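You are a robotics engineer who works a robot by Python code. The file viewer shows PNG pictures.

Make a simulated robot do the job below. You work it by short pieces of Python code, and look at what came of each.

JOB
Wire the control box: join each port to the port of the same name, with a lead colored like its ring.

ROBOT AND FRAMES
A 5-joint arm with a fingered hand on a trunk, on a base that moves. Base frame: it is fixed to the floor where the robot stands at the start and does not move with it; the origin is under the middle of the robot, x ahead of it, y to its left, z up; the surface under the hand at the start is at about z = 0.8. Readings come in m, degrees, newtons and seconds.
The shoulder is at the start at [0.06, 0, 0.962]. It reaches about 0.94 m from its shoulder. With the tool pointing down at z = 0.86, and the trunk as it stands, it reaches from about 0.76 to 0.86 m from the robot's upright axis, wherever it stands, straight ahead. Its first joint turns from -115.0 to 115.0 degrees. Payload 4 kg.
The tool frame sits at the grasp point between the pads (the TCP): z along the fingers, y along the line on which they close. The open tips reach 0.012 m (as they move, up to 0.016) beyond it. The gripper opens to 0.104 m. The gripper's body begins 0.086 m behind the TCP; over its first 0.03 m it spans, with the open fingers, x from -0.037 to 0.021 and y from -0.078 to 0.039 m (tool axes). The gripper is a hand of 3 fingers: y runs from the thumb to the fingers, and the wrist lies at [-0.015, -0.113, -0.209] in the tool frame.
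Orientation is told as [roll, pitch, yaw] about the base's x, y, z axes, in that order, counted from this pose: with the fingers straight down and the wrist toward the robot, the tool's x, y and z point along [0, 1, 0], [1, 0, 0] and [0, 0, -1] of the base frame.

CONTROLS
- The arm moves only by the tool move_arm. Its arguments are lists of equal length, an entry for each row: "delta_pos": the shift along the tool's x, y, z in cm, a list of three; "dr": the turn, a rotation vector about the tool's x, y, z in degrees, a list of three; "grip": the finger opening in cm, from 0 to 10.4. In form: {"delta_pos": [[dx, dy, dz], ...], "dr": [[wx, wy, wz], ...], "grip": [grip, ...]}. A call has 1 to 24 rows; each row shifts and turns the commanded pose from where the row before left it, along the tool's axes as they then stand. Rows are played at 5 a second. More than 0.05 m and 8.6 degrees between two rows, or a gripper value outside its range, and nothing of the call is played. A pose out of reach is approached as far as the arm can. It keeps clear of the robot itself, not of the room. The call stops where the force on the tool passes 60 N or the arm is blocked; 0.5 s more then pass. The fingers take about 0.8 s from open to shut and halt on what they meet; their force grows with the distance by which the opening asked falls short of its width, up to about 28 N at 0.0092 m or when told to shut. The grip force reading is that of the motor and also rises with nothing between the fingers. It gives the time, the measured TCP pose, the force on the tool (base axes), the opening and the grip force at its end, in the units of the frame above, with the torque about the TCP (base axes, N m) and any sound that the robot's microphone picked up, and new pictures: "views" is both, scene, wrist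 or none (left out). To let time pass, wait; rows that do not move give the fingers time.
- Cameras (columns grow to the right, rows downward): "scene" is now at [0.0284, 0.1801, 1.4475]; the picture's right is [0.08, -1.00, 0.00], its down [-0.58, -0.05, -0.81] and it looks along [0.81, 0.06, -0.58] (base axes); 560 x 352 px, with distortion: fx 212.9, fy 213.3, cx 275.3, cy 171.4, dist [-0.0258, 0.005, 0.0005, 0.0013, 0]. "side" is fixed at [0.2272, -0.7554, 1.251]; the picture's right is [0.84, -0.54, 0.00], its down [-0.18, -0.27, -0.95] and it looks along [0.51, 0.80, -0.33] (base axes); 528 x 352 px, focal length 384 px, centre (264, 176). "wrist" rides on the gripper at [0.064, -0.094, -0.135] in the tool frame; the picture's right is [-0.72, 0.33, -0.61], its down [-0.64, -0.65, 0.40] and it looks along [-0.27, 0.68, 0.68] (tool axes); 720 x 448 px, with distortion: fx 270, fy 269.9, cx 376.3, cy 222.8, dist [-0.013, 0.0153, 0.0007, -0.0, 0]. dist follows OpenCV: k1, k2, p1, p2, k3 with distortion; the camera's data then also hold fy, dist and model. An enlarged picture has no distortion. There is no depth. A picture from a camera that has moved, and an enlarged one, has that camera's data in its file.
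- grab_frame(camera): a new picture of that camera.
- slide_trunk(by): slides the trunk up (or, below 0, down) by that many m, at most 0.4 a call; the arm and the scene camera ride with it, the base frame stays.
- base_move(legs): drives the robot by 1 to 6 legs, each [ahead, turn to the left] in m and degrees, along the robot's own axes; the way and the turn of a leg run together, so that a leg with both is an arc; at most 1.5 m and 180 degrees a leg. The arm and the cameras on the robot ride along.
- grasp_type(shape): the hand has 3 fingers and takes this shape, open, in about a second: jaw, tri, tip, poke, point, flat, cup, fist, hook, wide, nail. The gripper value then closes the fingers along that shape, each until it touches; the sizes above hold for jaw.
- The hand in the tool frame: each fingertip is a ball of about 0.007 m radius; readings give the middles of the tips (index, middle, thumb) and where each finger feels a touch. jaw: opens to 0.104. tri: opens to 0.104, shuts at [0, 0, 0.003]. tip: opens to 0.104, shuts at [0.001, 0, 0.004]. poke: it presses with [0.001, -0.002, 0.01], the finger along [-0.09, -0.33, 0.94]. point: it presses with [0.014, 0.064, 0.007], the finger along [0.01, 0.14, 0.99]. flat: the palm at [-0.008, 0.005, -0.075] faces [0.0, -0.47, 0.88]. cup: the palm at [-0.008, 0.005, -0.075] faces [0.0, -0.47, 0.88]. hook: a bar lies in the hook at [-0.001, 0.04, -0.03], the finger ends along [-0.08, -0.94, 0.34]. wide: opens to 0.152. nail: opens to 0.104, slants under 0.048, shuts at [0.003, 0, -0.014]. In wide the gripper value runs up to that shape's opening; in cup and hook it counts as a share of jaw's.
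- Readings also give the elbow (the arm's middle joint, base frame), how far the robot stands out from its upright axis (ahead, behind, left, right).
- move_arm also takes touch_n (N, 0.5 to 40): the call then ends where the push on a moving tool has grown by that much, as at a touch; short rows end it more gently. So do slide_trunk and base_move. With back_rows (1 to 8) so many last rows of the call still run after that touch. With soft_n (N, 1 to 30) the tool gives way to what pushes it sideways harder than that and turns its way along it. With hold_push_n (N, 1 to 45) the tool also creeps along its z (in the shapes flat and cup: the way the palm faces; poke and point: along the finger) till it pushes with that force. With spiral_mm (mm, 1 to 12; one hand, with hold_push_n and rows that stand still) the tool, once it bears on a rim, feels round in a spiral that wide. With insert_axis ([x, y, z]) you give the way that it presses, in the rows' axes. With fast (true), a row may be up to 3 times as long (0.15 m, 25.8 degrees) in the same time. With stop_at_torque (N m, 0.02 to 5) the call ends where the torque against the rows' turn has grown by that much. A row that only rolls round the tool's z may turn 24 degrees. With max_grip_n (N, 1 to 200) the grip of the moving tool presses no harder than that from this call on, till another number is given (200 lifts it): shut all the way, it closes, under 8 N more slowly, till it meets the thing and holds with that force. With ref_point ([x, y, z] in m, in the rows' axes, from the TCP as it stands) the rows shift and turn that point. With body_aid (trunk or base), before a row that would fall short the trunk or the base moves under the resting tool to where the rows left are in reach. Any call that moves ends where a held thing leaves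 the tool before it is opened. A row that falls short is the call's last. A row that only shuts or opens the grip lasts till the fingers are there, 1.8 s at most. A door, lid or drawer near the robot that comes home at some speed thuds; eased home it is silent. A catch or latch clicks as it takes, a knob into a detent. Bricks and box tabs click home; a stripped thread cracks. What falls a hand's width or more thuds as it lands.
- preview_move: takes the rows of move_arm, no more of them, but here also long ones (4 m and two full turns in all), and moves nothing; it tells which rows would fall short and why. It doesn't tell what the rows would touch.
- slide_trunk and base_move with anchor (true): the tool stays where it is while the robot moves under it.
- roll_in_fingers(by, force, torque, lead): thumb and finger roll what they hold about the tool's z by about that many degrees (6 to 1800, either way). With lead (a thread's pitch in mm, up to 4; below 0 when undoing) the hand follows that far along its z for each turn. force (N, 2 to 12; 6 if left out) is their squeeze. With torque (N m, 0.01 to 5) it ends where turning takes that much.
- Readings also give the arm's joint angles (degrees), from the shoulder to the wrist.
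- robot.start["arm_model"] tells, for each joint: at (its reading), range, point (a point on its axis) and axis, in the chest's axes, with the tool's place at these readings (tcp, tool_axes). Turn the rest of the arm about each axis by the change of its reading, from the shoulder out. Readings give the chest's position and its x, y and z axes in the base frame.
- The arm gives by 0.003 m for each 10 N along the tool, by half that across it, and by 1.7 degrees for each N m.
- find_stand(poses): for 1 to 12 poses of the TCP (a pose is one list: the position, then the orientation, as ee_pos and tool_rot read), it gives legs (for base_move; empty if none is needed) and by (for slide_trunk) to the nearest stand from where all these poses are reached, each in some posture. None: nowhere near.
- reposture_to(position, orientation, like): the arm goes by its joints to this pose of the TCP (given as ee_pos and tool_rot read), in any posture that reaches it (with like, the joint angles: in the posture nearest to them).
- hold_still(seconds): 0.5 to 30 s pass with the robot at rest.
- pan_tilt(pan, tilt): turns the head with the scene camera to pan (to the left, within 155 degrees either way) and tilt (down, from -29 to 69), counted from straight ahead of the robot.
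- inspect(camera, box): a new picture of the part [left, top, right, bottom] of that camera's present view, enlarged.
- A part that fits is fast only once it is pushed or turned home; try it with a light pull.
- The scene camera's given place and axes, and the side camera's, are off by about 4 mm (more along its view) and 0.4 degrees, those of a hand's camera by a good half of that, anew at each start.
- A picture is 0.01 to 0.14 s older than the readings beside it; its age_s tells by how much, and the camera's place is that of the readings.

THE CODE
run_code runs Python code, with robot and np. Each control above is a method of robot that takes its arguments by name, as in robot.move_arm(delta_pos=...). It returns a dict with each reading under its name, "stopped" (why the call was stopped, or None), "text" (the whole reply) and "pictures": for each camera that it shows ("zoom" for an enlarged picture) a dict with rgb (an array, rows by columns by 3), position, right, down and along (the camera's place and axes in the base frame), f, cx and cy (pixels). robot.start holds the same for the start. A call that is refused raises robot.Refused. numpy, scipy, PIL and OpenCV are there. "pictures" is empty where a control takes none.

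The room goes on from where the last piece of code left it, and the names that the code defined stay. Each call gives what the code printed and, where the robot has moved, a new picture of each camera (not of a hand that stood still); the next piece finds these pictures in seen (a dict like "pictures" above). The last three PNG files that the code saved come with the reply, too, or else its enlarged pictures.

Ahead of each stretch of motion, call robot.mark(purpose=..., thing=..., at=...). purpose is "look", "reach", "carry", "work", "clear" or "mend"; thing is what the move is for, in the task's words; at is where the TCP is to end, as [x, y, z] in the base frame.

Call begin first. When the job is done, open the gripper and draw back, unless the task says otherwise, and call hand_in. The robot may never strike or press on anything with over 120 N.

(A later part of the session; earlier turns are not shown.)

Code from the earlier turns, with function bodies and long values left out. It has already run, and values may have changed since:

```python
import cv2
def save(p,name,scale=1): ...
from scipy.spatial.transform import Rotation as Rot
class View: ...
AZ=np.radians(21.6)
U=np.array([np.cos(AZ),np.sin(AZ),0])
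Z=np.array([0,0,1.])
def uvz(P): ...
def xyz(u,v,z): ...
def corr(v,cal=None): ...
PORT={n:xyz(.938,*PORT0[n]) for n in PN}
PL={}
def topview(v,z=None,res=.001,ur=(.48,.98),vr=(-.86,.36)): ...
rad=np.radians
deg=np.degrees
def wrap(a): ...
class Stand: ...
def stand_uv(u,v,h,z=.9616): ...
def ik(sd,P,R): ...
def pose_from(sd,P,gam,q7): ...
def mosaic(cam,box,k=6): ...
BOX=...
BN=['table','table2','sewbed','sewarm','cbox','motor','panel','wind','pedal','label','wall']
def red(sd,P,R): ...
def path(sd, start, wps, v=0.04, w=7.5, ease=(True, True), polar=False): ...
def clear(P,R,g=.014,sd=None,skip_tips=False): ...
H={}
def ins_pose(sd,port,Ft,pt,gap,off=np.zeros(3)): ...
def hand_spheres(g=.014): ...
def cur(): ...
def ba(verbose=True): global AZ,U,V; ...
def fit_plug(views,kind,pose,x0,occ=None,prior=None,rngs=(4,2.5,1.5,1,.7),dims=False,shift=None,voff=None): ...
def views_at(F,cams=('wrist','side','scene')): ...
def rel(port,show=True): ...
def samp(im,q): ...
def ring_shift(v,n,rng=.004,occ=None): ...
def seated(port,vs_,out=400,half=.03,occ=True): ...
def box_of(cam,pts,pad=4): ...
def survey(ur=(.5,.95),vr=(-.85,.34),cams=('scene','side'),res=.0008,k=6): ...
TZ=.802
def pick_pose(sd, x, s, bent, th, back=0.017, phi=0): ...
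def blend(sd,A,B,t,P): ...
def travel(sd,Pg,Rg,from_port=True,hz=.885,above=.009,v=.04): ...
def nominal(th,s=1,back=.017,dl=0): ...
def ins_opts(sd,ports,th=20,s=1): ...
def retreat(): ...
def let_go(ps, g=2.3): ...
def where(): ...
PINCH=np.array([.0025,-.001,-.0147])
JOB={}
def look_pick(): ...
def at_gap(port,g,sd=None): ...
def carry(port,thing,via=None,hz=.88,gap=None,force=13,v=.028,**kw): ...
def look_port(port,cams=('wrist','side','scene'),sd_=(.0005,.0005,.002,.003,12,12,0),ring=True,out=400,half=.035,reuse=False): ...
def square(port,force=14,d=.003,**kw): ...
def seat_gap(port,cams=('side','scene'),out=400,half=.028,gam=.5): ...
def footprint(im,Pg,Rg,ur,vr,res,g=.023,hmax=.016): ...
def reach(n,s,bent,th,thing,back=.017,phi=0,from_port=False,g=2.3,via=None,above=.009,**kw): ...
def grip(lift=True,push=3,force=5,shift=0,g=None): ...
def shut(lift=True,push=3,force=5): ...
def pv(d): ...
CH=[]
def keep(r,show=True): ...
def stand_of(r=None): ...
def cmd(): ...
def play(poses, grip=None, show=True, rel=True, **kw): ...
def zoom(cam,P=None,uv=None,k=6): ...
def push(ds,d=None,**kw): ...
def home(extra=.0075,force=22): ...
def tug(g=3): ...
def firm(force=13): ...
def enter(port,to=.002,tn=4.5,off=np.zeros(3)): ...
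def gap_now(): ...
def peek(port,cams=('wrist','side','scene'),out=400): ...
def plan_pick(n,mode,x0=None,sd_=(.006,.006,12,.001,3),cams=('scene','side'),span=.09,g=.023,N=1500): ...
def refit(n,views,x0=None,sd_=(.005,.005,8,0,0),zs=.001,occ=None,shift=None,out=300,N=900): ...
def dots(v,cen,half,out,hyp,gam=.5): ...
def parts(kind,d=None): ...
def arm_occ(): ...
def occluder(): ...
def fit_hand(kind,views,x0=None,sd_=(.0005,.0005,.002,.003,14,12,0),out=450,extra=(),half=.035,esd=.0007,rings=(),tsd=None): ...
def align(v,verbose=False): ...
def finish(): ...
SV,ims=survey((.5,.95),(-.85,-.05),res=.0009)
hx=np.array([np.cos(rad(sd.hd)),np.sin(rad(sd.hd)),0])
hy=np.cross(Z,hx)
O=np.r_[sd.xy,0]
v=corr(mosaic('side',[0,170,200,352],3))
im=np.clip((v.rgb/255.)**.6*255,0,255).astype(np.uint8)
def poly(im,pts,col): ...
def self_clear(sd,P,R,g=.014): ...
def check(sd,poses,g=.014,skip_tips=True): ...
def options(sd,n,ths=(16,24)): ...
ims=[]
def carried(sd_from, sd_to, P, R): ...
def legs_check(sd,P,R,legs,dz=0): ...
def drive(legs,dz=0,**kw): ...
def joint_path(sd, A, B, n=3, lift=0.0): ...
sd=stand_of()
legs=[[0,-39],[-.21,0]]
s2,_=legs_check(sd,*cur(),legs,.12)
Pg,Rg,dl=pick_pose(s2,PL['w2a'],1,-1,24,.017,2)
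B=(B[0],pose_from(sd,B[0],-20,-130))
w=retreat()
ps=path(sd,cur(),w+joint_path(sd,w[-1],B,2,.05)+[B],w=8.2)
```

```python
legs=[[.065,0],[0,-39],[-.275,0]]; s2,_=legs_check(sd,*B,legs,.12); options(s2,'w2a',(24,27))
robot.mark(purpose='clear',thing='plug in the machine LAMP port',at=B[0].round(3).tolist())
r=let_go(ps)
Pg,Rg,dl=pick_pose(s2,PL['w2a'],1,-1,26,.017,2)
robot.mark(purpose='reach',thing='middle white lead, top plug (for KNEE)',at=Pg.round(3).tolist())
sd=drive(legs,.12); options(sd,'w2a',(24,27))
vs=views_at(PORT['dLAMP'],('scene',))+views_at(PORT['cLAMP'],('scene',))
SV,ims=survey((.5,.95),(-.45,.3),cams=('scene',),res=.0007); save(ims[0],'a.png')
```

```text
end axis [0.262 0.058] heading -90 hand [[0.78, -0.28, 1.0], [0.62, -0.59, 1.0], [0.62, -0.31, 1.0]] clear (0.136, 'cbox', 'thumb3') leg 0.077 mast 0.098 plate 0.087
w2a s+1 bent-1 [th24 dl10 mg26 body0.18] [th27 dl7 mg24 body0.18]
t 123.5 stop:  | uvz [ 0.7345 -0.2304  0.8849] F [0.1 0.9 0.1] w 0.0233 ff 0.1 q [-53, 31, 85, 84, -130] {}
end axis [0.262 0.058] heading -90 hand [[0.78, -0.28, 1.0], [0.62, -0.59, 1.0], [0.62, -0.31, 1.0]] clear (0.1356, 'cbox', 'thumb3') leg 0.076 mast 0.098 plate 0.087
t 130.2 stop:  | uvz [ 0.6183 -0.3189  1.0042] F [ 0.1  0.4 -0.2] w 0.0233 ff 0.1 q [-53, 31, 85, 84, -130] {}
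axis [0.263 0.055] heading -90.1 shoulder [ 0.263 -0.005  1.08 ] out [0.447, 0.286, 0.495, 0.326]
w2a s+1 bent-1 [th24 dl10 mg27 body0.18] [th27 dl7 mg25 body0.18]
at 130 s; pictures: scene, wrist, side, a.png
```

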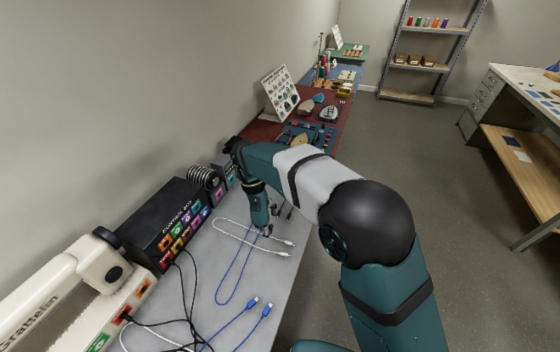

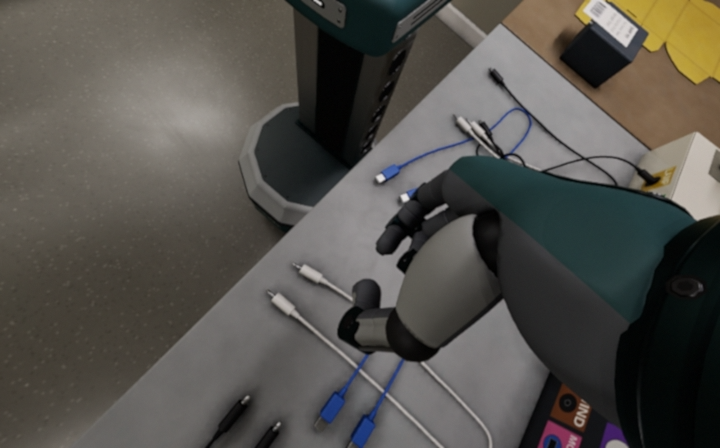

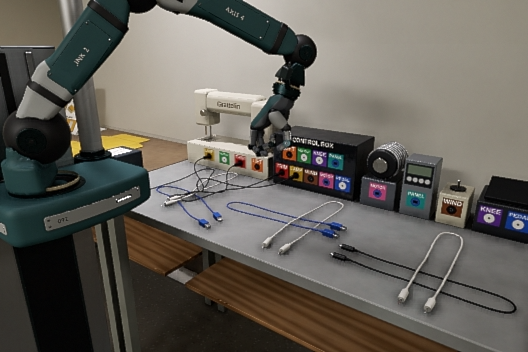

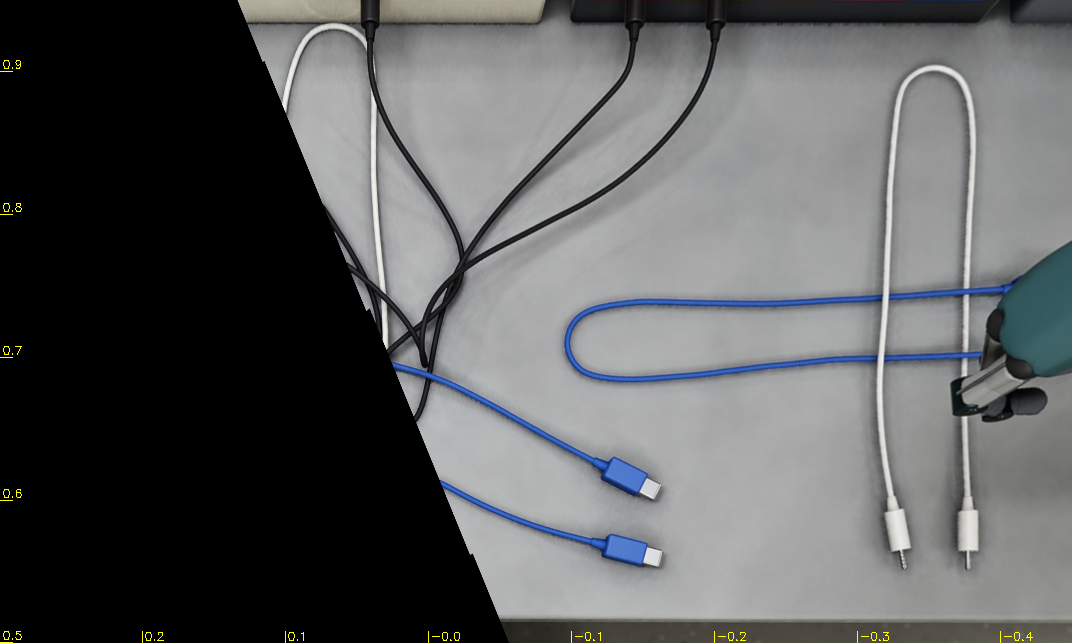

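```python
vS=corr(mosaic('side',box_of('side',[xyz(.53,-.3,.8),xyz(.62,-.4,.81),xyz(.53,-.4,.8)])))
for n in('w2a','w2b'): refit(n,[SV[0],vS],sd_=(.003,.003,5,0,2))
ur,vr,res=(.52,.68),(-.42,-.26),.0003; ims=[]
for mode,g,sh in (((1,-1,24,.019,4),.019,.005),((1,-1,21,.020,4),.019,.005)):
    Pg,Rg,dl=pick_pose(sd,PL['w2a'],*mode); print(dl); y=Rg[:,1]*[1,1,0]
    ims.append(footprint(topview(SV[0],TZ+.004,res,ur,vr),Pg+sh*y,Rg,ur,vr,res,g))
save(np.hstack(ims),'a.png')
```

```text
w2a [  0.5657  -0.3296 189.5005   0.8027   0.6859] [('scene', 135, 0.79), ('side', 70, 0.54)] moved [0.5 0. ]
w2b [  0.5647  -0.3761 179.49     0.8025   0.3673] [('scene', 129, 0.67), ('side', 144, 0.69)] moved [-0.2  0.1]
8.727599857398008
11.754197859040179
at 130 s; pictures: a.png
```

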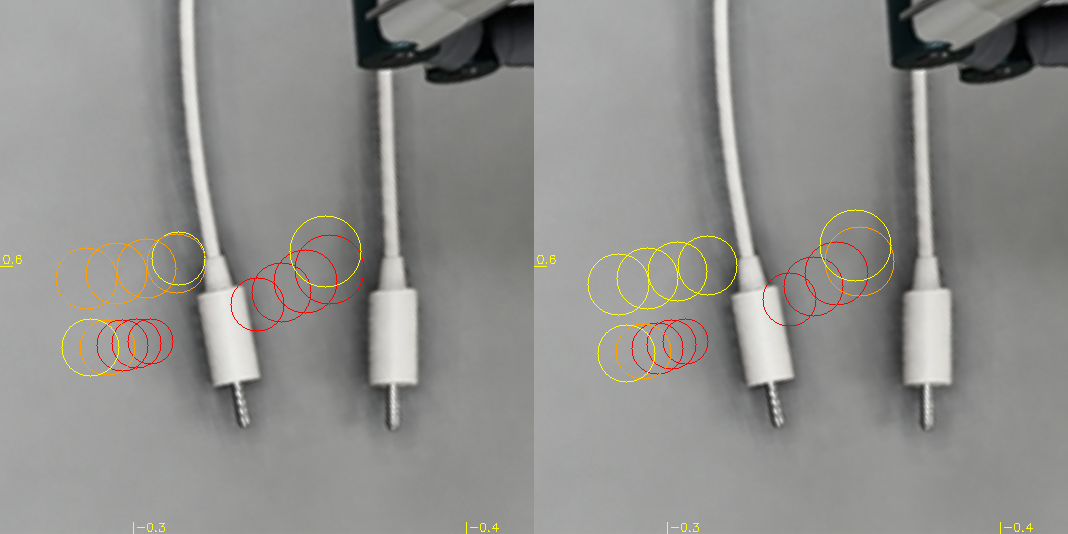

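```python
save(reach('w2a',1,-1,24,'middle white lead, top plug (for KNEE)',back=.0175,phi=3,g=2.0,via=[],above=.011),'a.png')
```

```text
rows 8 margin 26 clear (0.0194, 'table', 'middle3') at row 7 body 0.172 end q [ -49.   60.   75.   86. -141.]
t 132.2 stop:  | uvz [ 0.5793 -0.3279  0.8051] F [-0.8  0.5 -0.7] w 0.0198 ff 0.0 q [-49, 60, 75, 86, -141] {}
w2a [  0.5665  -0.328  187.6116   0.802   -3.3794] [('wrist', 141, 0.72)] moved [0.8 1.7]
to go mm [  1.    1.3 -10.8] dl 11 turn 0.3
at 132 s; pictures: scene, wrist, side, a.png
```

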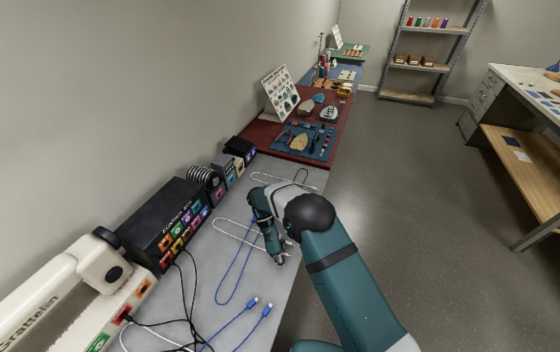

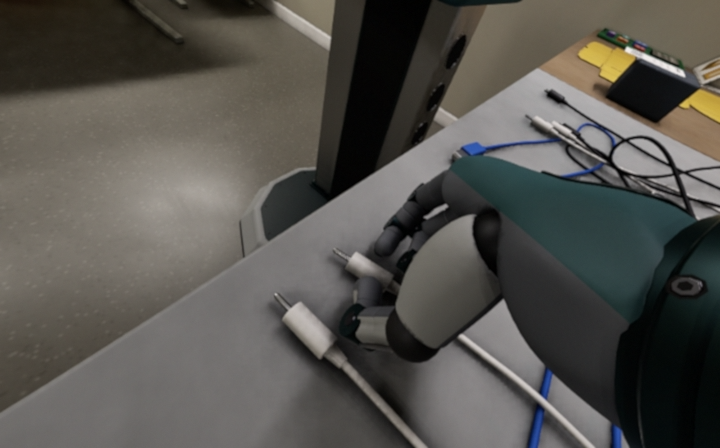

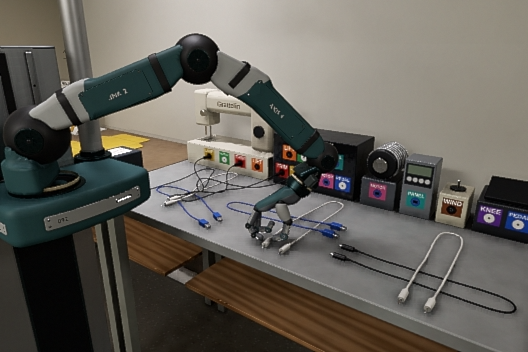

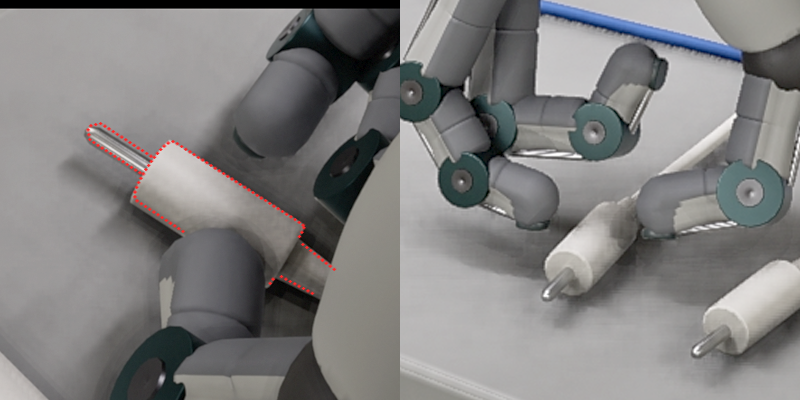

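```python
PL['w2a'][:3]=[.566,-.3288,188.5]
im=grip(push=4,shift=.0015)
P,R=cur(); G=P+R@PINCH
vs=views_at(G+.008*R[:,0]); save(np.hstack([im,fit_hand('w',vs,sd_=(.0005,.0005,.001,.001,5,5,0),out=400)]),'a.png')
```

```text
down: stopped in row 9: th tips z [0.8069 0.8105] off [-1.2  1.4  0.3] [[-0.0023, 0.0198, -0.0088], None, None]
t 136.2 stop:  | uvz [ 0.578  -0.3251  0.7933] F [1.6 1.2 3.8] w 0.0091 ff 4.6 q [-49, 61, 75, 85, -141] {'touch': [[0.0011, 0.0093, -0.0111], None, [0.0019, -0.0077, -0.014]]}
lift: w 0.0076 ff 2.8 None [[0.0027, 0.0101, -0.0138], [-0.0091, -0.0027, -0.054], [0.0033, -0.0144, -0.015]]
in hand: off [-0.2  0.4] back 15.2 th 26.7 dl 7.2 roll -0.0 [('wrist', 140, 0.66)] e [ 0. -0. -0.]
in hand: off [-0.9 -0.4] back 15.6 th 21.4 dl 3.1 roll -0.0 [('wrist', 142, 0.6), ('side', 111, 0.43), ('scene', 90, 0.5)] e [-0.8  0.4 -0.3]
at 137 s; pictures: scene, wrist, side, a.png
```

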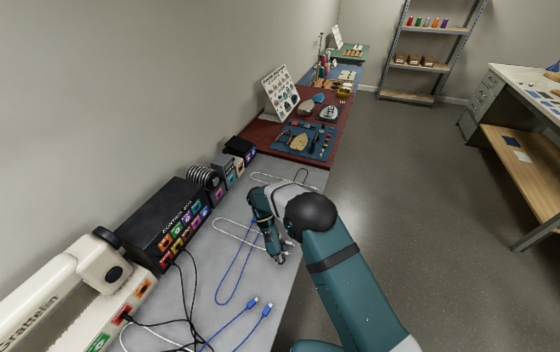

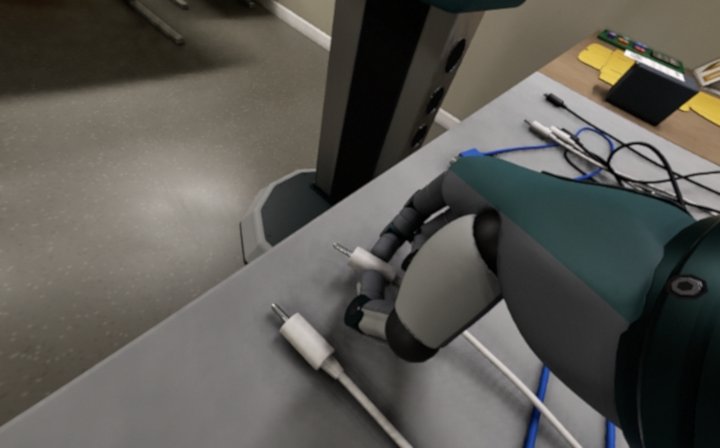

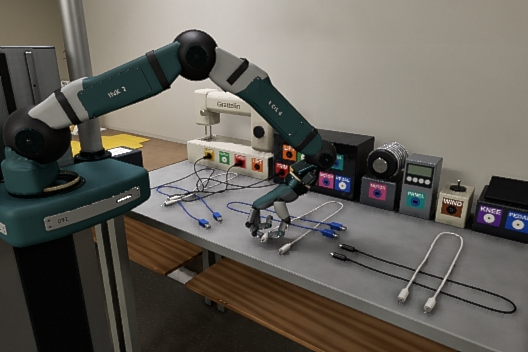

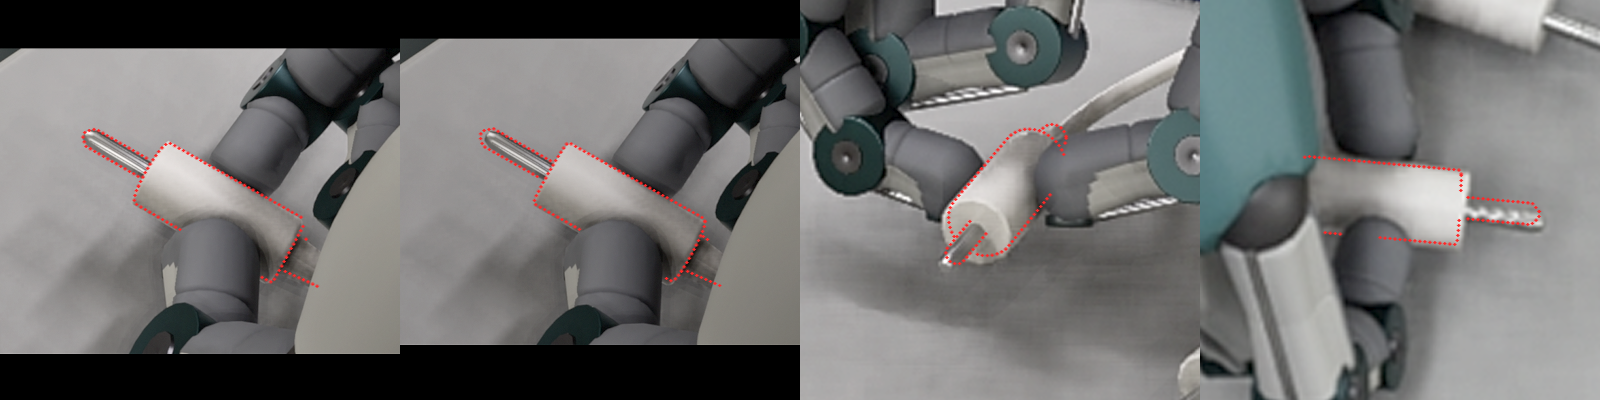

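```python
import inspect as _i
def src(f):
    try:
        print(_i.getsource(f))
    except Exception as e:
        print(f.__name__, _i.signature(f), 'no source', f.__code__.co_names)
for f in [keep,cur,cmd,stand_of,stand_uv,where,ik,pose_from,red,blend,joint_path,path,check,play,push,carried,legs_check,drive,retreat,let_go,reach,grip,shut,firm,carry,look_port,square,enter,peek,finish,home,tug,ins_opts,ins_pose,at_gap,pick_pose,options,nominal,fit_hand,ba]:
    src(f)
where()
save(seen['scene']['rgb'],'a.png')
```

```text
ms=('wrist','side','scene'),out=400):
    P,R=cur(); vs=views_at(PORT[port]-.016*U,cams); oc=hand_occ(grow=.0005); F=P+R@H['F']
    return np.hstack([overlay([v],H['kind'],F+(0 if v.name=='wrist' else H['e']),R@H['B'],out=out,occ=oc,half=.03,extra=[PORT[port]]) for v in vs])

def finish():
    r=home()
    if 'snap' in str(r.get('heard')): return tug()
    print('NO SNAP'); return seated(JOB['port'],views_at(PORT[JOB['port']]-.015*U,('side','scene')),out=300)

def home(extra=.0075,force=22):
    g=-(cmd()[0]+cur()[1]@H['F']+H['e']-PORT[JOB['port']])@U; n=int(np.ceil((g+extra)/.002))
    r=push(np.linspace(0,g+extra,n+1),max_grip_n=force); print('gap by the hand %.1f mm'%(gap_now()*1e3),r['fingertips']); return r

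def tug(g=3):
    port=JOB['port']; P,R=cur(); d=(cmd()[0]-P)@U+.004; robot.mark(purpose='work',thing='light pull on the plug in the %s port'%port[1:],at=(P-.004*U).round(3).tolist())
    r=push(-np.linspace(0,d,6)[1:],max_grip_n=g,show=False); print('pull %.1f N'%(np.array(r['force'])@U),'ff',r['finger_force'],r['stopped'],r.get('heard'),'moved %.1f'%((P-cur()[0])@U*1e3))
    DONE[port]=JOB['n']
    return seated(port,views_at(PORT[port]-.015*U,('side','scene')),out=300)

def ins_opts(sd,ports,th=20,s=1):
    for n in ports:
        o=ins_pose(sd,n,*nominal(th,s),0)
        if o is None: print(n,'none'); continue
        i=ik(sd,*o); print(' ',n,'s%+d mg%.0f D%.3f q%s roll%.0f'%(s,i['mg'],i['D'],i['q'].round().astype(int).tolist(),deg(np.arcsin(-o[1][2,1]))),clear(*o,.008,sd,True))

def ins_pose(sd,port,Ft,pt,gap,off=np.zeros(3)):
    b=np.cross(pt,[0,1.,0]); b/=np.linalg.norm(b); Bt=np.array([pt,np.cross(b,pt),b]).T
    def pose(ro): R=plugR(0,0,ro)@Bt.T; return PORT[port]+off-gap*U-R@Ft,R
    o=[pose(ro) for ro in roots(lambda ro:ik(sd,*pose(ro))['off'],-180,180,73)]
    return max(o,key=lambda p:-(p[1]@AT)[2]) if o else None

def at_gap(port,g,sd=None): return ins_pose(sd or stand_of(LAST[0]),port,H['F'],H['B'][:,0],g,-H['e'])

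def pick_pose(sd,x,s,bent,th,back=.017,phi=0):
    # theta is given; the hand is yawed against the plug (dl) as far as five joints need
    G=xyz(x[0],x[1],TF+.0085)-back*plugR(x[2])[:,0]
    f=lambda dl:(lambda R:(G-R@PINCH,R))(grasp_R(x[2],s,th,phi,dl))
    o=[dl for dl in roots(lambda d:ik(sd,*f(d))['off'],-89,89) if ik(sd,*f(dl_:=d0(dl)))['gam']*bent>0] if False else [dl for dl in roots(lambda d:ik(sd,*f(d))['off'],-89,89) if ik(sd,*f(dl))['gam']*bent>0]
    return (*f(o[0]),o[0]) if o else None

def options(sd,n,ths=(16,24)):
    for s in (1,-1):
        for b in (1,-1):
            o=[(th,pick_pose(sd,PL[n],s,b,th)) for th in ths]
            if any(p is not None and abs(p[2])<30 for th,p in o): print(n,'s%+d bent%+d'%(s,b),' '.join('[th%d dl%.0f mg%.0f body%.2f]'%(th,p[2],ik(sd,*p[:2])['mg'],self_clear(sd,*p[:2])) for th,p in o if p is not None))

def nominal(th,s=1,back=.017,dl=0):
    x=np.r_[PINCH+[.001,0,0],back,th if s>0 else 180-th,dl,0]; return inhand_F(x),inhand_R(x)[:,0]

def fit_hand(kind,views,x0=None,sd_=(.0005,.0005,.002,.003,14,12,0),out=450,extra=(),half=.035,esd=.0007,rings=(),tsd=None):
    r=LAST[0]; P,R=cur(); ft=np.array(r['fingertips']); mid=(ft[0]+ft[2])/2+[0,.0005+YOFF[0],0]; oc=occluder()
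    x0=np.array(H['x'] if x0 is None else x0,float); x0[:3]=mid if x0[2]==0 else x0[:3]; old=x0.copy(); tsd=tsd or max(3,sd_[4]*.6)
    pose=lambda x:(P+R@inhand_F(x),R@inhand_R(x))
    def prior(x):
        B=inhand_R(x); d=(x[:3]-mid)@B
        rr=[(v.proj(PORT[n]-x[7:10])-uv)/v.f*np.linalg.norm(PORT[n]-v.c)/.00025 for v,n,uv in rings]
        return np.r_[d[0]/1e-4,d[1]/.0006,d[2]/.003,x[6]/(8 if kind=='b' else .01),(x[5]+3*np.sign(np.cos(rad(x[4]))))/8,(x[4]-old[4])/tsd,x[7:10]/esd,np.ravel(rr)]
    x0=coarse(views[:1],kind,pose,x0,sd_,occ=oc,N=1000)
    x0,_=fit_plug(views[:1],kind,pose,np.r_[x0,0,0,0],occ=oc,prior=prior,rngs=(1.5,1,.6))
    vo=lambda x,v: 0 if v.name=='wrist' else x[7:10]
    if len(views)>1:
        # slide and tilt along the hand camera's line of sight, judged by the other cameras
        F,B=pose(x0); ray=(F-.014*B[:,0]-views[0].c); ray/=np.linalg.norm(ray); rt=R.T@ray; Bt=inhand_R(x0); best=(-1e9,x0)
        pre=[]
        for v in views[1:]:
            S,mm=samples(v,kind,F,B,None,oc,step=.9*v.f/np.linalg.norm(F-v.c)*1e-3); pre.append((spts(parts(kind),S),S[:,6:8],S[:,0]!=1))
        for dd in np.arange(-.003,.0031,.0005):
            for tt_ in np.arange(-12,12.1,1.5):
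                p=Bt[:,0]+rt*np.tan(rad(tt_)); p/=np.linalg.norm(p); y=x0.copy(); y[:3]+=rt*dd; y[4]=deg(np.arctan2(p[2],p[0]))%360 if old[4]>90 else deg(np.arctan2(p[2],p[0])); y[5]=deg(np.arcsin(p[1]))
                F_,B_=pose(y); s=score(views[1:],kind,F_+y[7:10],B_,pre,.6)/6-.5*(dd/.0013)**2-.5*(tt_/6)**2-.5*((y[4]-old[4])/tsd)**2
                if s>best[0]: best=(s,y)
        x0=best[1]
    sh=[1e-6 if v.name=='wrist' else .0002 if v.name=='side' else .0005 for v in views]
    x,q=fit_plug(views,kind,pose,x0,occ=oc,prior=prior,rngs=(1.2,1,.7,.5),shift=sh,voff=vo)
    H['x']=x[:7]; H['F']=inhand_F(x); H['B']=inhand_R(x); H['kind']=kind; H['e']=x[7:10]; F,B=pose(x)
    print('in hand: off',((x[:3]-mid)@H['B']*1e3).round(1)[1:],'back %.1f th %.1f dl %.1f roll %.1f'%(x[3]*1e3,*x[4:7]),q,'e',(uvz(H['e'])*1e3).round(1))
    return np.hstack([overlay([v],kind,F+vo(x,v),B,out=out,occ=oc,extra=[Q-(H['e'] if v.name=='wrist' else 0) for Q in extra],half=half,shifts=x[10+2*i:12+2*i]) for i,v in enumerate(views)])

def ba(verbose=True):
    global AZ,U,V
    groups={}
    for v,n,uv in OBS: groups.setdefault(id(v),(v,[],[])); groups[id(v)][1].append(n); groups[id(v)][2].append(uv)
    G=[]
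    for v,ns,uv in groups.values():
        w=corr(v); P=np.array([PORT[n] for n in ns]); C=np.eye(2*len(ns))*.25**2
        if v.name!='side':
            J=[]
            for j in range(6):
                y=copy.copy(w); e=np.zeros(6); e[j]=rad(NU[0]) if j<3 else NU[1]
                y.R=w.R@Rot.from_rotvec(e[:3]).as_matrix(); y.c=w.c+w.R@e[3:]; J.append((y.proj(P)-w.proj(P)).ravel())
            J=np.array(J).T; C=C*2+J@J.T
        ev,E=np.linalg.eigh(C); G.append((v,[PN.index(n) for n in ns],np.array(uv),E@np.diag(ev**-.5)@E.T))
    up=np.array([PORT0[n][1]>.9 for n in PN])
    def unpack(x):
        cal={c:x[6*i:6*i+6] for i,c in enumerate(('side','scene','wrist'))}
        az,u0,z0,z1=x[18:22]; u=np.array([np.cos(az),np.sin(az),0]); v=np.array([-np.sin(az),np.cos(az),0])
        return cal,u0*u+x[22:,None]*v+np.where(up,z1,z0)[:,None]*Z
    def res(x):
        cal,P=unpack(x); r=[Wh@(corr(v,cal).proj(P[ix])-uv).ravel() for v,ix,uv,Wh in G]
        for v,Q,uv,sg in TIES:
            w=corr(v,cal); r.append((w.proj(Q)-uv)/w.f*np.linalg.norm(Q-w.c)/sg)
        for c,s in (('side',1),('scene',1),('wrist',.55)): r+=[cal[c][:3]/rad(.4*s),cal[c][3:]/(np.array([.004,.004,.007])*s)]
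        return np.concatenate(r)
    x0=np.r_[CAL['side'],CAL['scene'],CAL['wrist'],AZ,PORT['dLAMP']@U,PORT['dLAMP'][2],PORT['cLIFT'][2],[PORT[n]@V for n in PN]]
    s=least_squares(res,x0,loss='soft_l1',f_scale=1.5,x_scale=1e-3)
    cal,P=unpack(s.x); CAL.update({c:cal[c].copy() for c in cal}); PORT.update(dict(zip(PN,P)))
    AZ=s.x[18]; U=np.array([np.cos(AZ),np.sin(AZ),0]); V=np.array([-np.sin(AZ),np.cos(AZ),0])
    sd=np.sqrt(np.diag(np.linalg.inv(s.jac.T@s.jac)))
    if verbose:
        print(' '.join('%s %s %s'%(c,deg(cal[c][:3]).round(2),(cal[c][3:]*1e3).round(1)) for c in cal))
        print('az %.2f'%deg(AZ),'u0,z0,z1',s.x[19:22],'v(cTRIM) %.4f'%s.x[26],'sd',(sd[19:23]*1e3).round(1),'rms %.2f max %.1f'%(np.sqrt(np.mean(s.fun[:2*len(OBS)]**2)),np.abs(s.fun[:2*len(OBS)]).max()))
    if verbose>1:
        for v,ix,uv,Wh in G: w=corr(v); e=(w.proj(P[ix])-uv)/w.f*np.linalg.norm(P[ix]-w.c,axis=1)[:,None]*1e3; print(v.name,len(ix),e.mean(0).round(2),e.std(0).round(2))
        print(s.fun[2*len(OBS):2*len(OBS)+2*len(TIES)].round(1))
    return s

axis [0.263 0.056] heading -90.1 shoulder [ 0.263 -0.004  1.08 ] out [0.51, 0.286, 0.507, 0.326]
at 137 s; pictures: a.png
```

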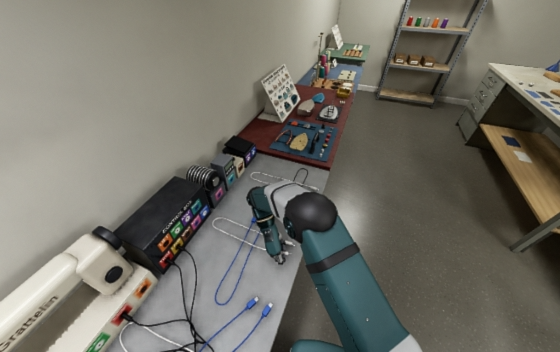

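```python
vs,ims=survey(ur=(.5,.95),vr=(-.85,.34),cams=('scene','side'),res=.0009)
save(ims[0],'a.png'); save(ims[1],'b.png'); save(robot.grab_frame(camera='side')['pictures']['side']['rgb'],'c.png')
print(BN,BOX)
```

```text
['table', 'table2', 'sewbed', 'sewarm', 'cbox', 'motor', 'panel', 'wind', 'pedal', 'label', 'wall', 'knob', 'sewhead'] [(0.51, 1.12, -0.85, 0.345, 0.76, 0.8025), (0.51, 1.12, 0.35, 1.5, 0.76, 0.8), (0.935, 1.07, -0.075, 0.315, 0.8, 0.885), (0.975, 1.05, -0.13, 0.31, 0.8, 1.08), (0.935, 1.07, -0.385, -0.093, 0.8, 0.976), (0.935, 1.07, -0.5, -0.405, 0.8, 0.975), (0.935, 1.07, -0.6, -0.517, 0.8, 0.972), (0.935, 1.07, -0.683, -0.61, 0.8, 0.91), (0.935, 1.07, -0.83, -0.697, 0.8, 0.93), (0.61, 0.78, 0.39, 0.52, 0.8, 0.87), (1.1, 1.3, -2, 2, 0, 2.5), (0.961, 0.98, -0.038, 0.003, 0.942, 0.983), (0.96, 1.04, 0.23, 0.31, 0.95, 1.08)]
at 137 s; pictures: a.png, b.png, c.png
```

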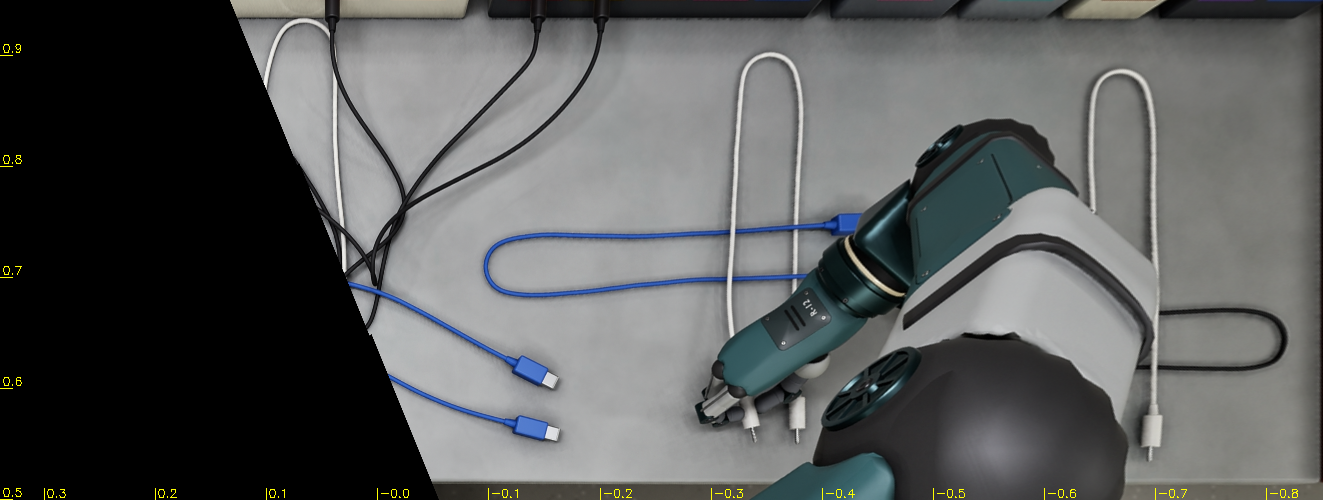

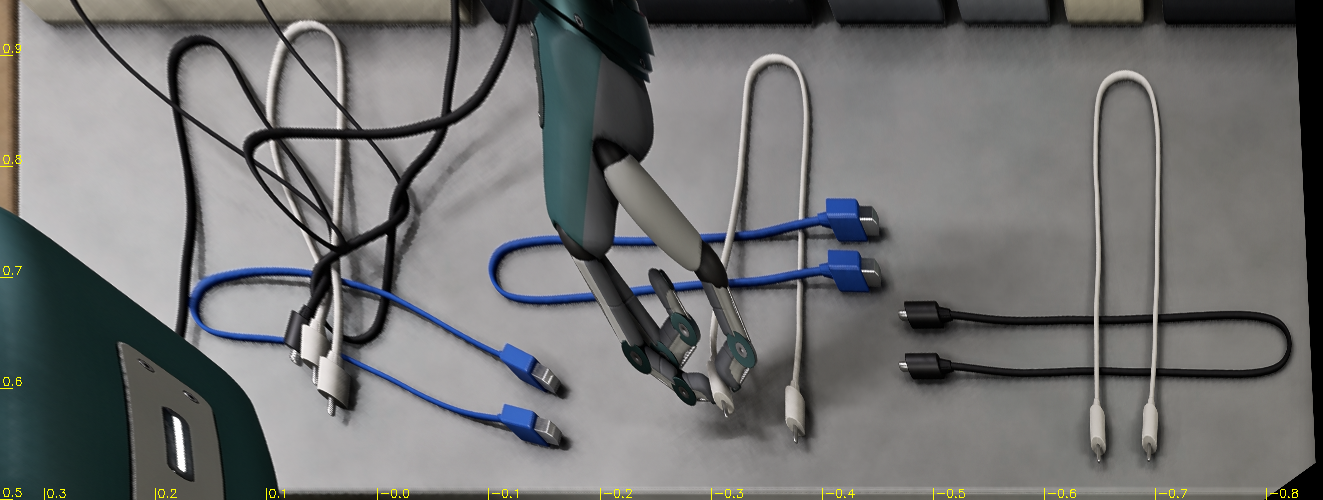

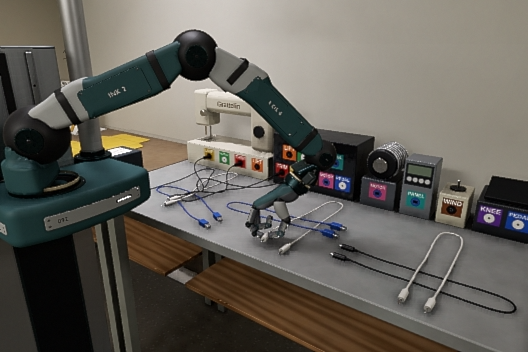

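```python
print(H['x'],uvz(cur()[0]),red(stand_of(),*cur()))
for u,v in ((.263,-.30),(.263,-.34),(.29,-.31),(.31,-.29)):
    for z in (1.08,):
        sd=stand_uv(u,v,-90,z); print('--',u,v,z,uvz(sd.S).round(3))
        ins_opts(sd,['dKNEE','dPEDAL','cPEDAL','dWIND'],24,1)
        for n in ('w3a','w3b'): options(sd,n,(24,))
save(ims[0][:50,:50],'a.png')
```

```text
[ 0.0028 -0.0016 -0.0141  0.0156 21.4117  3.095  -0.    ] [ 0.5777 -0.3248  0.8096] [   0.6573   -0.0853    0.8096  -40.6587 -141.2167]
-- 0.263 -0.3 1.08 [ 0.263 -0.36   1.08 ]
  dKNEE s+1 mg33 D0.665 q[-58, 68, 48, 41, 71] roll27 (0.0111, 'pedal', 'index4')
  dPEDAL s+1 mg3 D0.695 q[-54, 81, 23, 52, 67] roll25 (0.0111, 'pedal', 'index4')
  cPEDAL s+1 mg23 D0.562 q[-89, 50, 85, 26, 104] roll39 (0.0111, 'cbox', 'index4')
  dWIND s+1 mg49 D0.627 q[-63, 60, 64, 35, 77] roll30 (0.0114, 'wind', 'index4')
w3a s+1 bent-1 [th24 dl20 mg28 body0.17]
w3b s+1 bent-1 [th24 dl21 mg27 body0.18]
-- 0.263 -0.34 1.08 [ 0.263 -0.4    1.08 ]
  dKNEE s+1 mg52 D0.646 q[-60, 64, 57, 38, 73] roll28 (0.0111, 'pedal', 'index4')
  dPEDAL s+1 mg24 D0.674 q[-56, 71, 42, 44, 69] roll26 (0.0111, 'pedal', 'index4')
  cPEDAL s+1 mg20 D0.562 q[-92, 50, 85, 26, 108] roll40 (0.0111, 'cbox', 'index4')
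  dWIND s+1 mg46 D0.612 q[-66, 57, 70, 32, 80] roll31 (0.0114, 'wind', 'index4')
w3a s+1 bent-1 [th24 dl25 mg28 body0.14]
w3b s+1 bent-1 [th24 dl25 mg28 body0.18]
-- 0.29 -0.31 1.08 [ 0.29 -0.37  1.08]
  dKNEE s+1 mg55 D0.636 q[-57, 62, 61, 35, 70] roll27 (0.0111, 'pedal', 'index4')
  dPEDAL s+1 mg32 D0.666 q[-53, 69, 47, 40, 66] roll25 (0.0111, 'pedal', 'index4')
  cPEDAL s+1 mg22 D0.535 q[-90, 46, 92, 23, 105] roll39 (0.0111, 'cbox', 'index4')
  dWIND s+1 mg49 D0.599 q[-63, 55, 74, 30, 77] roll30 (0.0114, 'wind', 'index4')
w3a s+1 bent-1 [th24 dl19 mg28 body0.15]
w3b s+1 bent-1 [th24 dl19 mg28 body0.19]
-- 0.31 -0.29 1.08 [ 0.31 -0.35  1.08]
  dKNEE s+1 mg57 D0.628 q[-55, 60, 64, 33, 68] roll26 (0.0111, 'pedal', 'index4')
  dPEDAL s+1 mg38 D0.660 q[-51, 67, 50, 38, 64] roll23 (0.0111, 'pedal', 'index4')
  cPEDAL s+1 mg24 D0.515 q[-88, 44, 97, 20, 103] roll39 (0.0111, 'cbox', 'index4')
  dWIND s+1 mg51 D0.589 q[-61, 53, 77, 27, 74] roll29 (0.0114, 'wind', 'index4')
w3a s+1 bent-1 [th24 dl15 mg28 body0.16]
w3b s+1 bent-1 [th24 dl16 mg28 body0.19]
at 137 s; pictures: a.png
```

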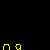

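```python
for u,v,h in ((.30,-.35,-90),(.28,-.37,-90),(.263,-.39,-90),(.30,-.38,-90),(.28,-.36,-84)):
    sd=stand_uv(u,v,h,1.08); print('--',u,v,h,uvz(sd.S).round(3))
    ins_opts(sd,['dKNEE','dPEDAL','cPEDAL'],24,1)
    for n in ('w3a','w3b','k4a','k4b'): options(sd,n,(24,))
for u,v,h in ((.263,-.5,-90),(.25,-.55,-95),(.22,-.56,-100)):
    sd=stand_uv(u,v,h,1.08); print('--',u,v,h,uvz(sd.S).round(3))
    ins_opts(sd,['dWIND','cWIND','cPEDAL'],24,1)
    for n in ('k4a','k4b'): options(sd,n,(24,))
save(ims[0][:50,:50],'a.png')
```

```text
-- 0.3 -0.35 -90 [ 0.3  -0.41  1.08]
  dKNEE s+1 mg52 D0.609 q[-60, 57, 71, 30, 73] roll28 (0.0111, 'pedal', 'index4')
  dPEDAL s+1 mg57 D0.637 q[-55, 62, 61, 34, 68] roll26 (0.0111, 'pedal', 'index4')
  cPEDAL s+1 mg18 D0.526 q[-94, 45, 95, 22, 109] roll41 (0.0111, 'cbox', 'index4')
w3a s+1 bent-1 [th24 dl23 mg28 body0.12]
w3b s+1 bent-1 [th24 dl22 mg28 body0.16]
k4a s-1 bent-1 [th24 dl13 mg28 body0.09]
k4b s-1 bent-1 [th24 dl15 mg28 body0.11]
-- 0.28 -0.37 -90 [ 0.28 -0.43  1.08]
  dKNEE s+1 mg50 D0.618 q[-62, 58, 68, 32, 75] roll29 (0.0111, 'pedal', 'index4')
  dPEDAL s+1 mg53 D0.645 q[-58, 63, 57, 37, 70] roll27 (0.0111, 'pedal', 'index4')
  cPEDAL s+1 mg17 D0.547 q[-95, 48, 89, 24, 111] roll41 (0.0111, 'cbox', 'index4')
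w3a s+1 bent-1 [th24 dl27 mg28 body0.11]
w3b s+1 bent-1 [th24 dl27 mg28 body0.15]
k4a s-1 bent-1 [th24 dl17 mg28 body0.09]
k4b s-1 bent-1 [th24 dl18 mg28 body0.10]
-- 0.263 -0.39 -90 [ 0.263 -0.45   1.08 ]
  dKNEE s+1 mg48 D0.626 q[-64, 60, 65, 34, 77] roll30 (0.0111, 'pedal', 'index4')
  dPEDAL s+1 mg47 D0.651 q[-60, 65, 55, 38, 73] roll28 (0.0111, 'pedal', 'index4')
  cPEDAL s+1 mg15 D0.566 q[-97, 50, 84, 27, 112] roll42 (0.0111, 'cbox', 'index4')
k4a s-1 bent-1 [th24 dl20 mg28 body0.08]
k4b s-1 bent-1 [th24 dl22 mg28 body0.09]
-- 0.3 -0.38 -90 [ 0.3  -0.44  1.08]
  dKNEE s+1 mg50 D0.596 q[-62, 54, 75, 29, 75] roll29 (0.0111, 'pedal', 'index4')
  dPEDAL s+1 mg55 D0.623 q[-57, 59, 66, 32, 70] roll27 (0.0111, 'pedal', 'index4')
  cPEDAL s+1 mg16 D0.528 q[-96, 45, 94, 22, 112] roll42 (0.0111, 'cbox', 'index4')
w3a s+1 bent-1 [th24 dl27 mg28 body0.09]
w3b s+1 bent-1 [th24 dl26 mg28 body0.13]
k4a s-1 bent-1 [th24 dl18 mg28 body0.08]
k4b s-1 bent-1 [th24 dl19 mg28 body0.09]
-- 0.28 -0.36 -84 [ 0.286 -0.42   1.08 ]
  dKNEE s+1 mg57 D0.617 q[-55, 58, 68, 32, 74] roll28 (0.0111, 'pedal', 'index4')
  dPEDAL s+1 mg54 D0.644 q[-51, 63, 58, 36, 69] roll26 (0.0111, 'pedal', 'index4')
  cPEDAL s+1 mg24 D0.540 q[-88, 47, 91, 23, 110] roll41 (0.0111, 'cbox', 'index4')
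w3a s+1 bent-1 [th24 dl25 mg28 body0.13]
w3b s+1 bent-1 [th24 dl25 mg28 body0.17]
k4a s-1 bent-1 [th24 dl15 mg28 body0.09]
k4b s-1 bent-1 [th24 dl17 mg28 body0.13]
-- 0.263 -0.5 -90 [ 0.263 -0.56   1.08 ]
  dWIND s+1 mg32 D0.571 q[-80, 51, 83, 27, 94] roll36 (0.0113, 'wind', 'index4')
  cWIND s+1 mg-3 D0.621 q[-115, 59, 67, 33, 132] roll49 (0.0111, 'cbox', 'index4')
  cPEDAL s+1 mg5 D0.586 q[-107, 53, 78, 29, 123] roll45 (0.0111, 'cbox', 'index4')
k4a s+1 bent+1 [th24 dl-23 mg-5 body-0.04]
k4b s+1 bent+1 [th24 dl-23 mg2 body-0.02]
-- 0.25 -0.55 -95 [ 0.245 -0.61   1.08 ]
  dWIND s+1 mg23 D0.583 q[-89, 52, 79, 29, 99] roll38 (0.0113, 'wind', 'index4')
  cWIND s+1 mg-11 D0.657 q[-123, 67, 52, 40, 135] roll50 (0.0111, 'cbox', 'index4')
  cPEDAL s+1 mg-3 D0.618 q[-115, 59, 68, 33, 126] roll47 (0.0111, 'cbox', 'index4')
k4a s+1 bent+1 [th24 dl-16 mg-1 body-0.06]
k4b s+1 bent+1 [th24 dl-17 mg6 body-0.05]
-- 0.22 -0.56 -100 [ 0.21  -0.619  1.08 ]
  dWIND s+1 mg17 D0.617 q[-95, 58, 68, 35, 100] roll38 (0.0113, 'wind', 'index4')
  cWIND s+1 mg-15 D0.693 q[-127, 80, 26, 53, 134] roll50 (0.0111, 'cbox', 'index4')
  cPEDAL s+1 mg-8 D0.654 q[-120, 66, 53, 41, 126] roll47 (0.0111, 'cbox', 'index4')
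k4a s+1 bent+1 [th24 dl-16 mg-1 body-0.06]
k4b s+1 bent+1 [th24 dl-17 mg0 body-0.04]
at 137 s; pictures: a.png
```

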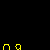

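```python
print('w2a pick dl',pick_pose(stand_of(),PL['w2a'],*JOB['mode'])[2],JOB['mode'])
for S in ((.35,-.335),(.35,-.45),(.33,-.56),(.33,-.66)):
    sd=stand_uv(S[0]-.06*np.cos(rad(-60)),S[1]-.06*np.sin(rad(-60)),-60,1.08); print('--',uvz(sd.S).round(3))
    for th in (24,34):
        ins_opts(sd,['cWIND','dWIND'],th,-1)
    for n in ('w3a','w3b','k4a','k4b'): options(sd,n,(24,34))
save(ims[0][:50,:50],'a.png')
```

```text
w2a pick dl 10.226644451902974 (1, -1, 24, 0.0175, 3)
-- [ 0.35  -0.335  1.08 ]
  cWIND s-1 mg40 D0.519 q[-72, 43, 96, 22, -92] roll35 (-0.0095, 'cLAMP', 'index6')
  dWIND s-1 mg39 D0.567 q[-34, 50, 84, 25, -133] roll49 (-0.0014, 'wind', 'middle6')
  cWIND s-1 mg40 D0.488 q[-72, 40, 104, 9, -99] roll36 (-0.008, 'cLAMP', 'index7')
  dWIND s-1 mg30 D0.534 q[-34, 47, 92, 10, -142] roll57 (0.0035, 'wind', 'middle6')
w3a s+1 bent-1 [th24 dl9 mg28 body0.20] [th34 dl1 mg31 body0.21]
w3b s+1 bent-1 [th24 dl10 mg28 body0.22] [th34 dl2 mg25 body0.23]
k4a s-1 bent-1 [th24 dl-3 mg28 body0.15] [th34 dl4 mg39 body0.16]
k4b s-1 bent-1 [th24 dl1 mg28 body0.17] [th34 dl8 mg36 body0.17]
-- [ 0.35 -0.45  1.08]
  cWIND s-1 mg30 D0.549 q[-82, 46, 89, 24, -81] roll31 (-0.0095, 'cLAMP', 'index6')
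  dWIND s-1 mg50 D0.530 q[-43, 45, 93, 22, -122] roll45 (-0.0014, 'wind', 'middle6')
  cWIND s-1 mg30 D0.516 q[-82, 43, 97, 11, -87] roll30 (-0.0083, 'cLAMP', 'index6')
  dWIND s-1 mg41 D0.499 q[-43, 42, 101, 9, -131] roll51 (0.0035, 'wind', 'middle6')
w3a s+1 bent-1 [th24 dl23 mg28 body0.14] [th34 dl15 mg39 body0.14]
w3b s+1 bent-1 [th24 dl22 mg28 body0.18] [th34 dl14 mg39 body0.18]
k4a s-1 bent-1 [th24 dl18 mg27 body0.06] [th34 dl25 mg31 body0.08]
k4b s-1 bent-1 [th24 dl20 mg28 body0.09] [th34 dl27 mg40 body0.10]
-- [ 0.33 -0.56  1.08]
  cWIND s-1 mg22 D0.610 q[-90, 55, 71, 32, -73] roll28 (-0.0095, 'cLAMP', 'index6')
  dWIND s-1 mg54 D0.531 q[-54, 44, 93, 23, -111] roll42 (-0.0014, 'wind', 'middle6')
  cWIND s-1 mg22 D0.575 q[-90, 51, 81, 16, -78] roll25 (-0.0083, 'cLAMP', 'index6')
  dWIND s-1 mg46 D0.500 q[-54, 42, 101, 11, -119] roll45 (0.0035, 'wind', 'middle6')
k4a s+1 bent+1 [th24 dl-22 mg-15 body-0.06] [th34 dl-30 mg-16 body-0.06]
k4b s+1 bent+1 [th24 dl-22 mg-9 body-0.06] [th34 dl-31 mg-10 body-0.06]
-- [ 0.33 -0.66  1.08]
  cWIND s-1 mg15 D0.658 q[-97, 65, 51, 39, -66] roll25 (-0.0095, 'cLAMP', 'index6')
  dWIND s-1 mg48 D0.529 q[-64, 44, 94, 23, -101] roll38 (-0.0014, 'wind', 'middle6')
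  cWIND s-1 mg15 D0.621 q[-97, 59, 67, 20, -70] roll20 (-0.008, 'cLAMP', 'index6')
  dWIND s-1 mg46 D0.499 q[-64, 41, 101, 11, -108] roll40 (0.0035, 'wind', 'middle6')
k4a s+1 bent+1 [th24 dl-4 mg-10 body-0.06] [th34 dl-13 mg-11 body-0.06]
k4b s+1 bent+1 [th24 dl-7 mg-4 body-0.03] [th34 dl-15 mg-5 body-0.05]
at 137 s; pictures: a.png
```

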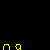

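```python
sv=corr(View(robot.grab_frame(camera='side')['pictures']['side'],'side'))
z=robot.inspect(camera='side',box=[0,200,400,352])['pictures']['zoom']; vz=corr(View(z,'side')); im=vz.rgb.copy()
for u,zz,c in ((.545,.25,(255,0,0)),(.65,.25,(0,255,0)),(.75,.25,(0,0,255))):
    q=vz.proj(np.array([xyz(u,v,zz) for v in np.linspace(-.8,.3,12)])).astype(np.int32); cv2.polylines(im,[q],False,c,1)
q=vz.proj(np.array([xyz(.545,.285,zz) for zz in np.arange(0,.8,.1)])).astype(int)
for p in q: cv2.circle(im,tuple(p),3,(255,255,0),-1)
save(im,'a.png'); print(im.shape)
z=robot.inspect(camera='scene',box=[230,150,400,352])['pictures']['zoom']; save(z['rgb'],'b.png')
```

```text
(352, 528, 3)
at 137 s; pictures: a.png, b.png
```

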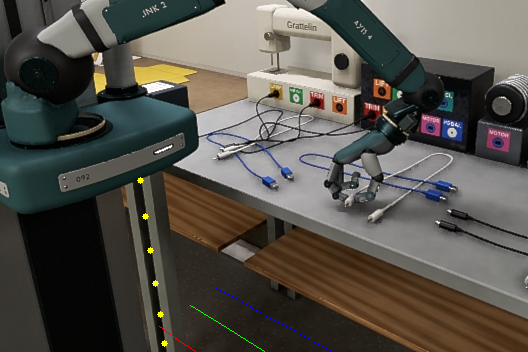

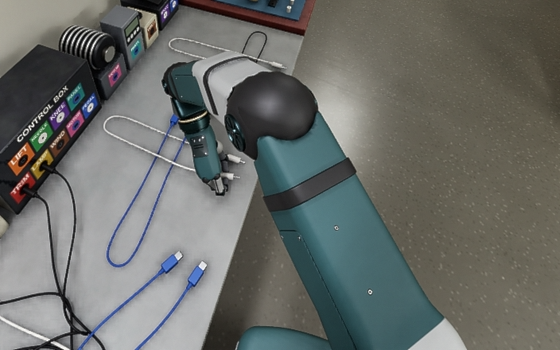

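```python
sd=stand_of(); P,R=cur()
legs=[[.34,24]]
P1=xyz(.63,-.37,.985); R1=pose_from(sd,P1,8,10)
s3,c=legs_check(sd,P1,R1,legs); print(uvz(s3.S))
Pm=xyz(.60,-.33,.87); w=[(P+.014*Z,R),(Pm,pose_from(sd,Pm,-30,-125)),(xyz(.63,-.35,.96),pose_from(sd,xyz(.63,-.35,.96),-10,-65)),(P1,R1)]
ps=path(sd,(P,R),w,v=.028,w=7.5); check(sd,ps,.008)
for p in ps[::2]: q=uvz(p[1]@H['B'][:,0]); print(uvz(p[0]).round(3),'plug yaw %.0f pitch %.0f'%(deg(np.arctan2(q[1],q[0])),deg(np.arcsin(q[2]))),ik(sd,*p)['q'].round())
P2,R2=carried(sd,s3,P1,R1); print(uvz(P2),red(s3,P2,R2),red(s3,*at_gap('dKNEE',.03,s3)))
ins_opts(s3,['dKNEE','dPEDAL','cPEDAL'],24,1)
for n in ('w3a','w3b','k4a','k4b'): options(s3,n,(24,))
save(ims[0][:50,:50],'a.png')
```

```text
end axis [ 0.333 -0.275] heading -66 hand [[0.84, -0.51, 0.98]] clear (0.0416, 'panel', 'index6') leg 0.099 mast 0.058 plate 0.085
[ 0.3576 -0.3295  1.0799]
rows 25 margin 28 clear (0.0348, 'table', 'middle3') at row 0 body 0.187 end q [-43.  27.  92.  53.  10.]
[ 0.578 -0.325  0.821] plug yaw -165 pitch 3 [ -49.   58.   76.   87. -141.]
[ 0.593 -0.328  0.857] plug yaw -172 pitch 3 [ -50.   51.   80.   83. -131.]
[ 0.606 -0.333  0.886] plug yaw 177 pitch 2 [ -51.   47.   81.   79. -117.]
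[ 0.616 -0.338  0.913] plug yaw 164 pitch 1 [ -51.   44.   81.   77. -103.]
[ 0.623 -0.343  0.935] plug yaw 150 pitch -2 [-51.  42.  80.  76. -89.]
[ 0.628 -0.347  0.952] plug yaw 137 pitch -6 [-50.  40.  79.  74. -75.]
[ 0.63  -0.351  0.962] plug yaw 123 pitch -10 [-49.  38.  80.  71. -62.]
[ 0.631 -0.354  0.969] plug yaw 108 pitch -14 [-48.  37.  81.  68. -48.]
[ 0.632 -0.357  0.975] plug yaw 93 pitch -17 [-47.  35.  83.  65. -35.]
[ 0.632 -0.361  0.98 ] plug yaw 78 pitch -20 [-46.  33.  85.  61. -22.]
[ 0.632 -0.365  0.983] plug yaw 62 pitch -20 [-45.  30.  88.  58.  -8.]
[ 0.631 -0.368  0.985] plug yaw 47 pitch -20 [-43.  28.  91.  54.   4.]
[ 0.63  -0.37   0.985] plug yaw 41 pitch -19 [-43.  27.  92.  53.  10.]
[ 0.8413 -0.5143  0.985 ] [ 0.9725 -0.1625  0.985   8.     10.    ] [ 1.1046 -0.3473  0.8331 25.0996 57.6369]
  dKNEE s+1 mg73 D0.598 q[-27, 55, 74, 26, 64] roll24 (0.0111, 'pedal', 'index4')
  dPEDAL s+1 mg66 D0.632 q[-24, 61, 62, 30, 60] roll21 (0.0111, 'pedal', 'index4')
  cPEDAL s+1 mg39 D0.469 q[-61, 38, 108, 15, 100] roll38 (0.0111, 'cbox', 'index4')
w3a s+1 bent-1 [th24 dl8 mg28 body0.20]
w3b s+1 bent-1 [th24 dl9 mg28 body0.22]
k4a s-1 bent-1 [th24 dl-5 mg28 body0.14]
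k4b s-1 bent-1 [th24 dl-0 mg28 body0.16]
at 137 s; pictures: a.png
```

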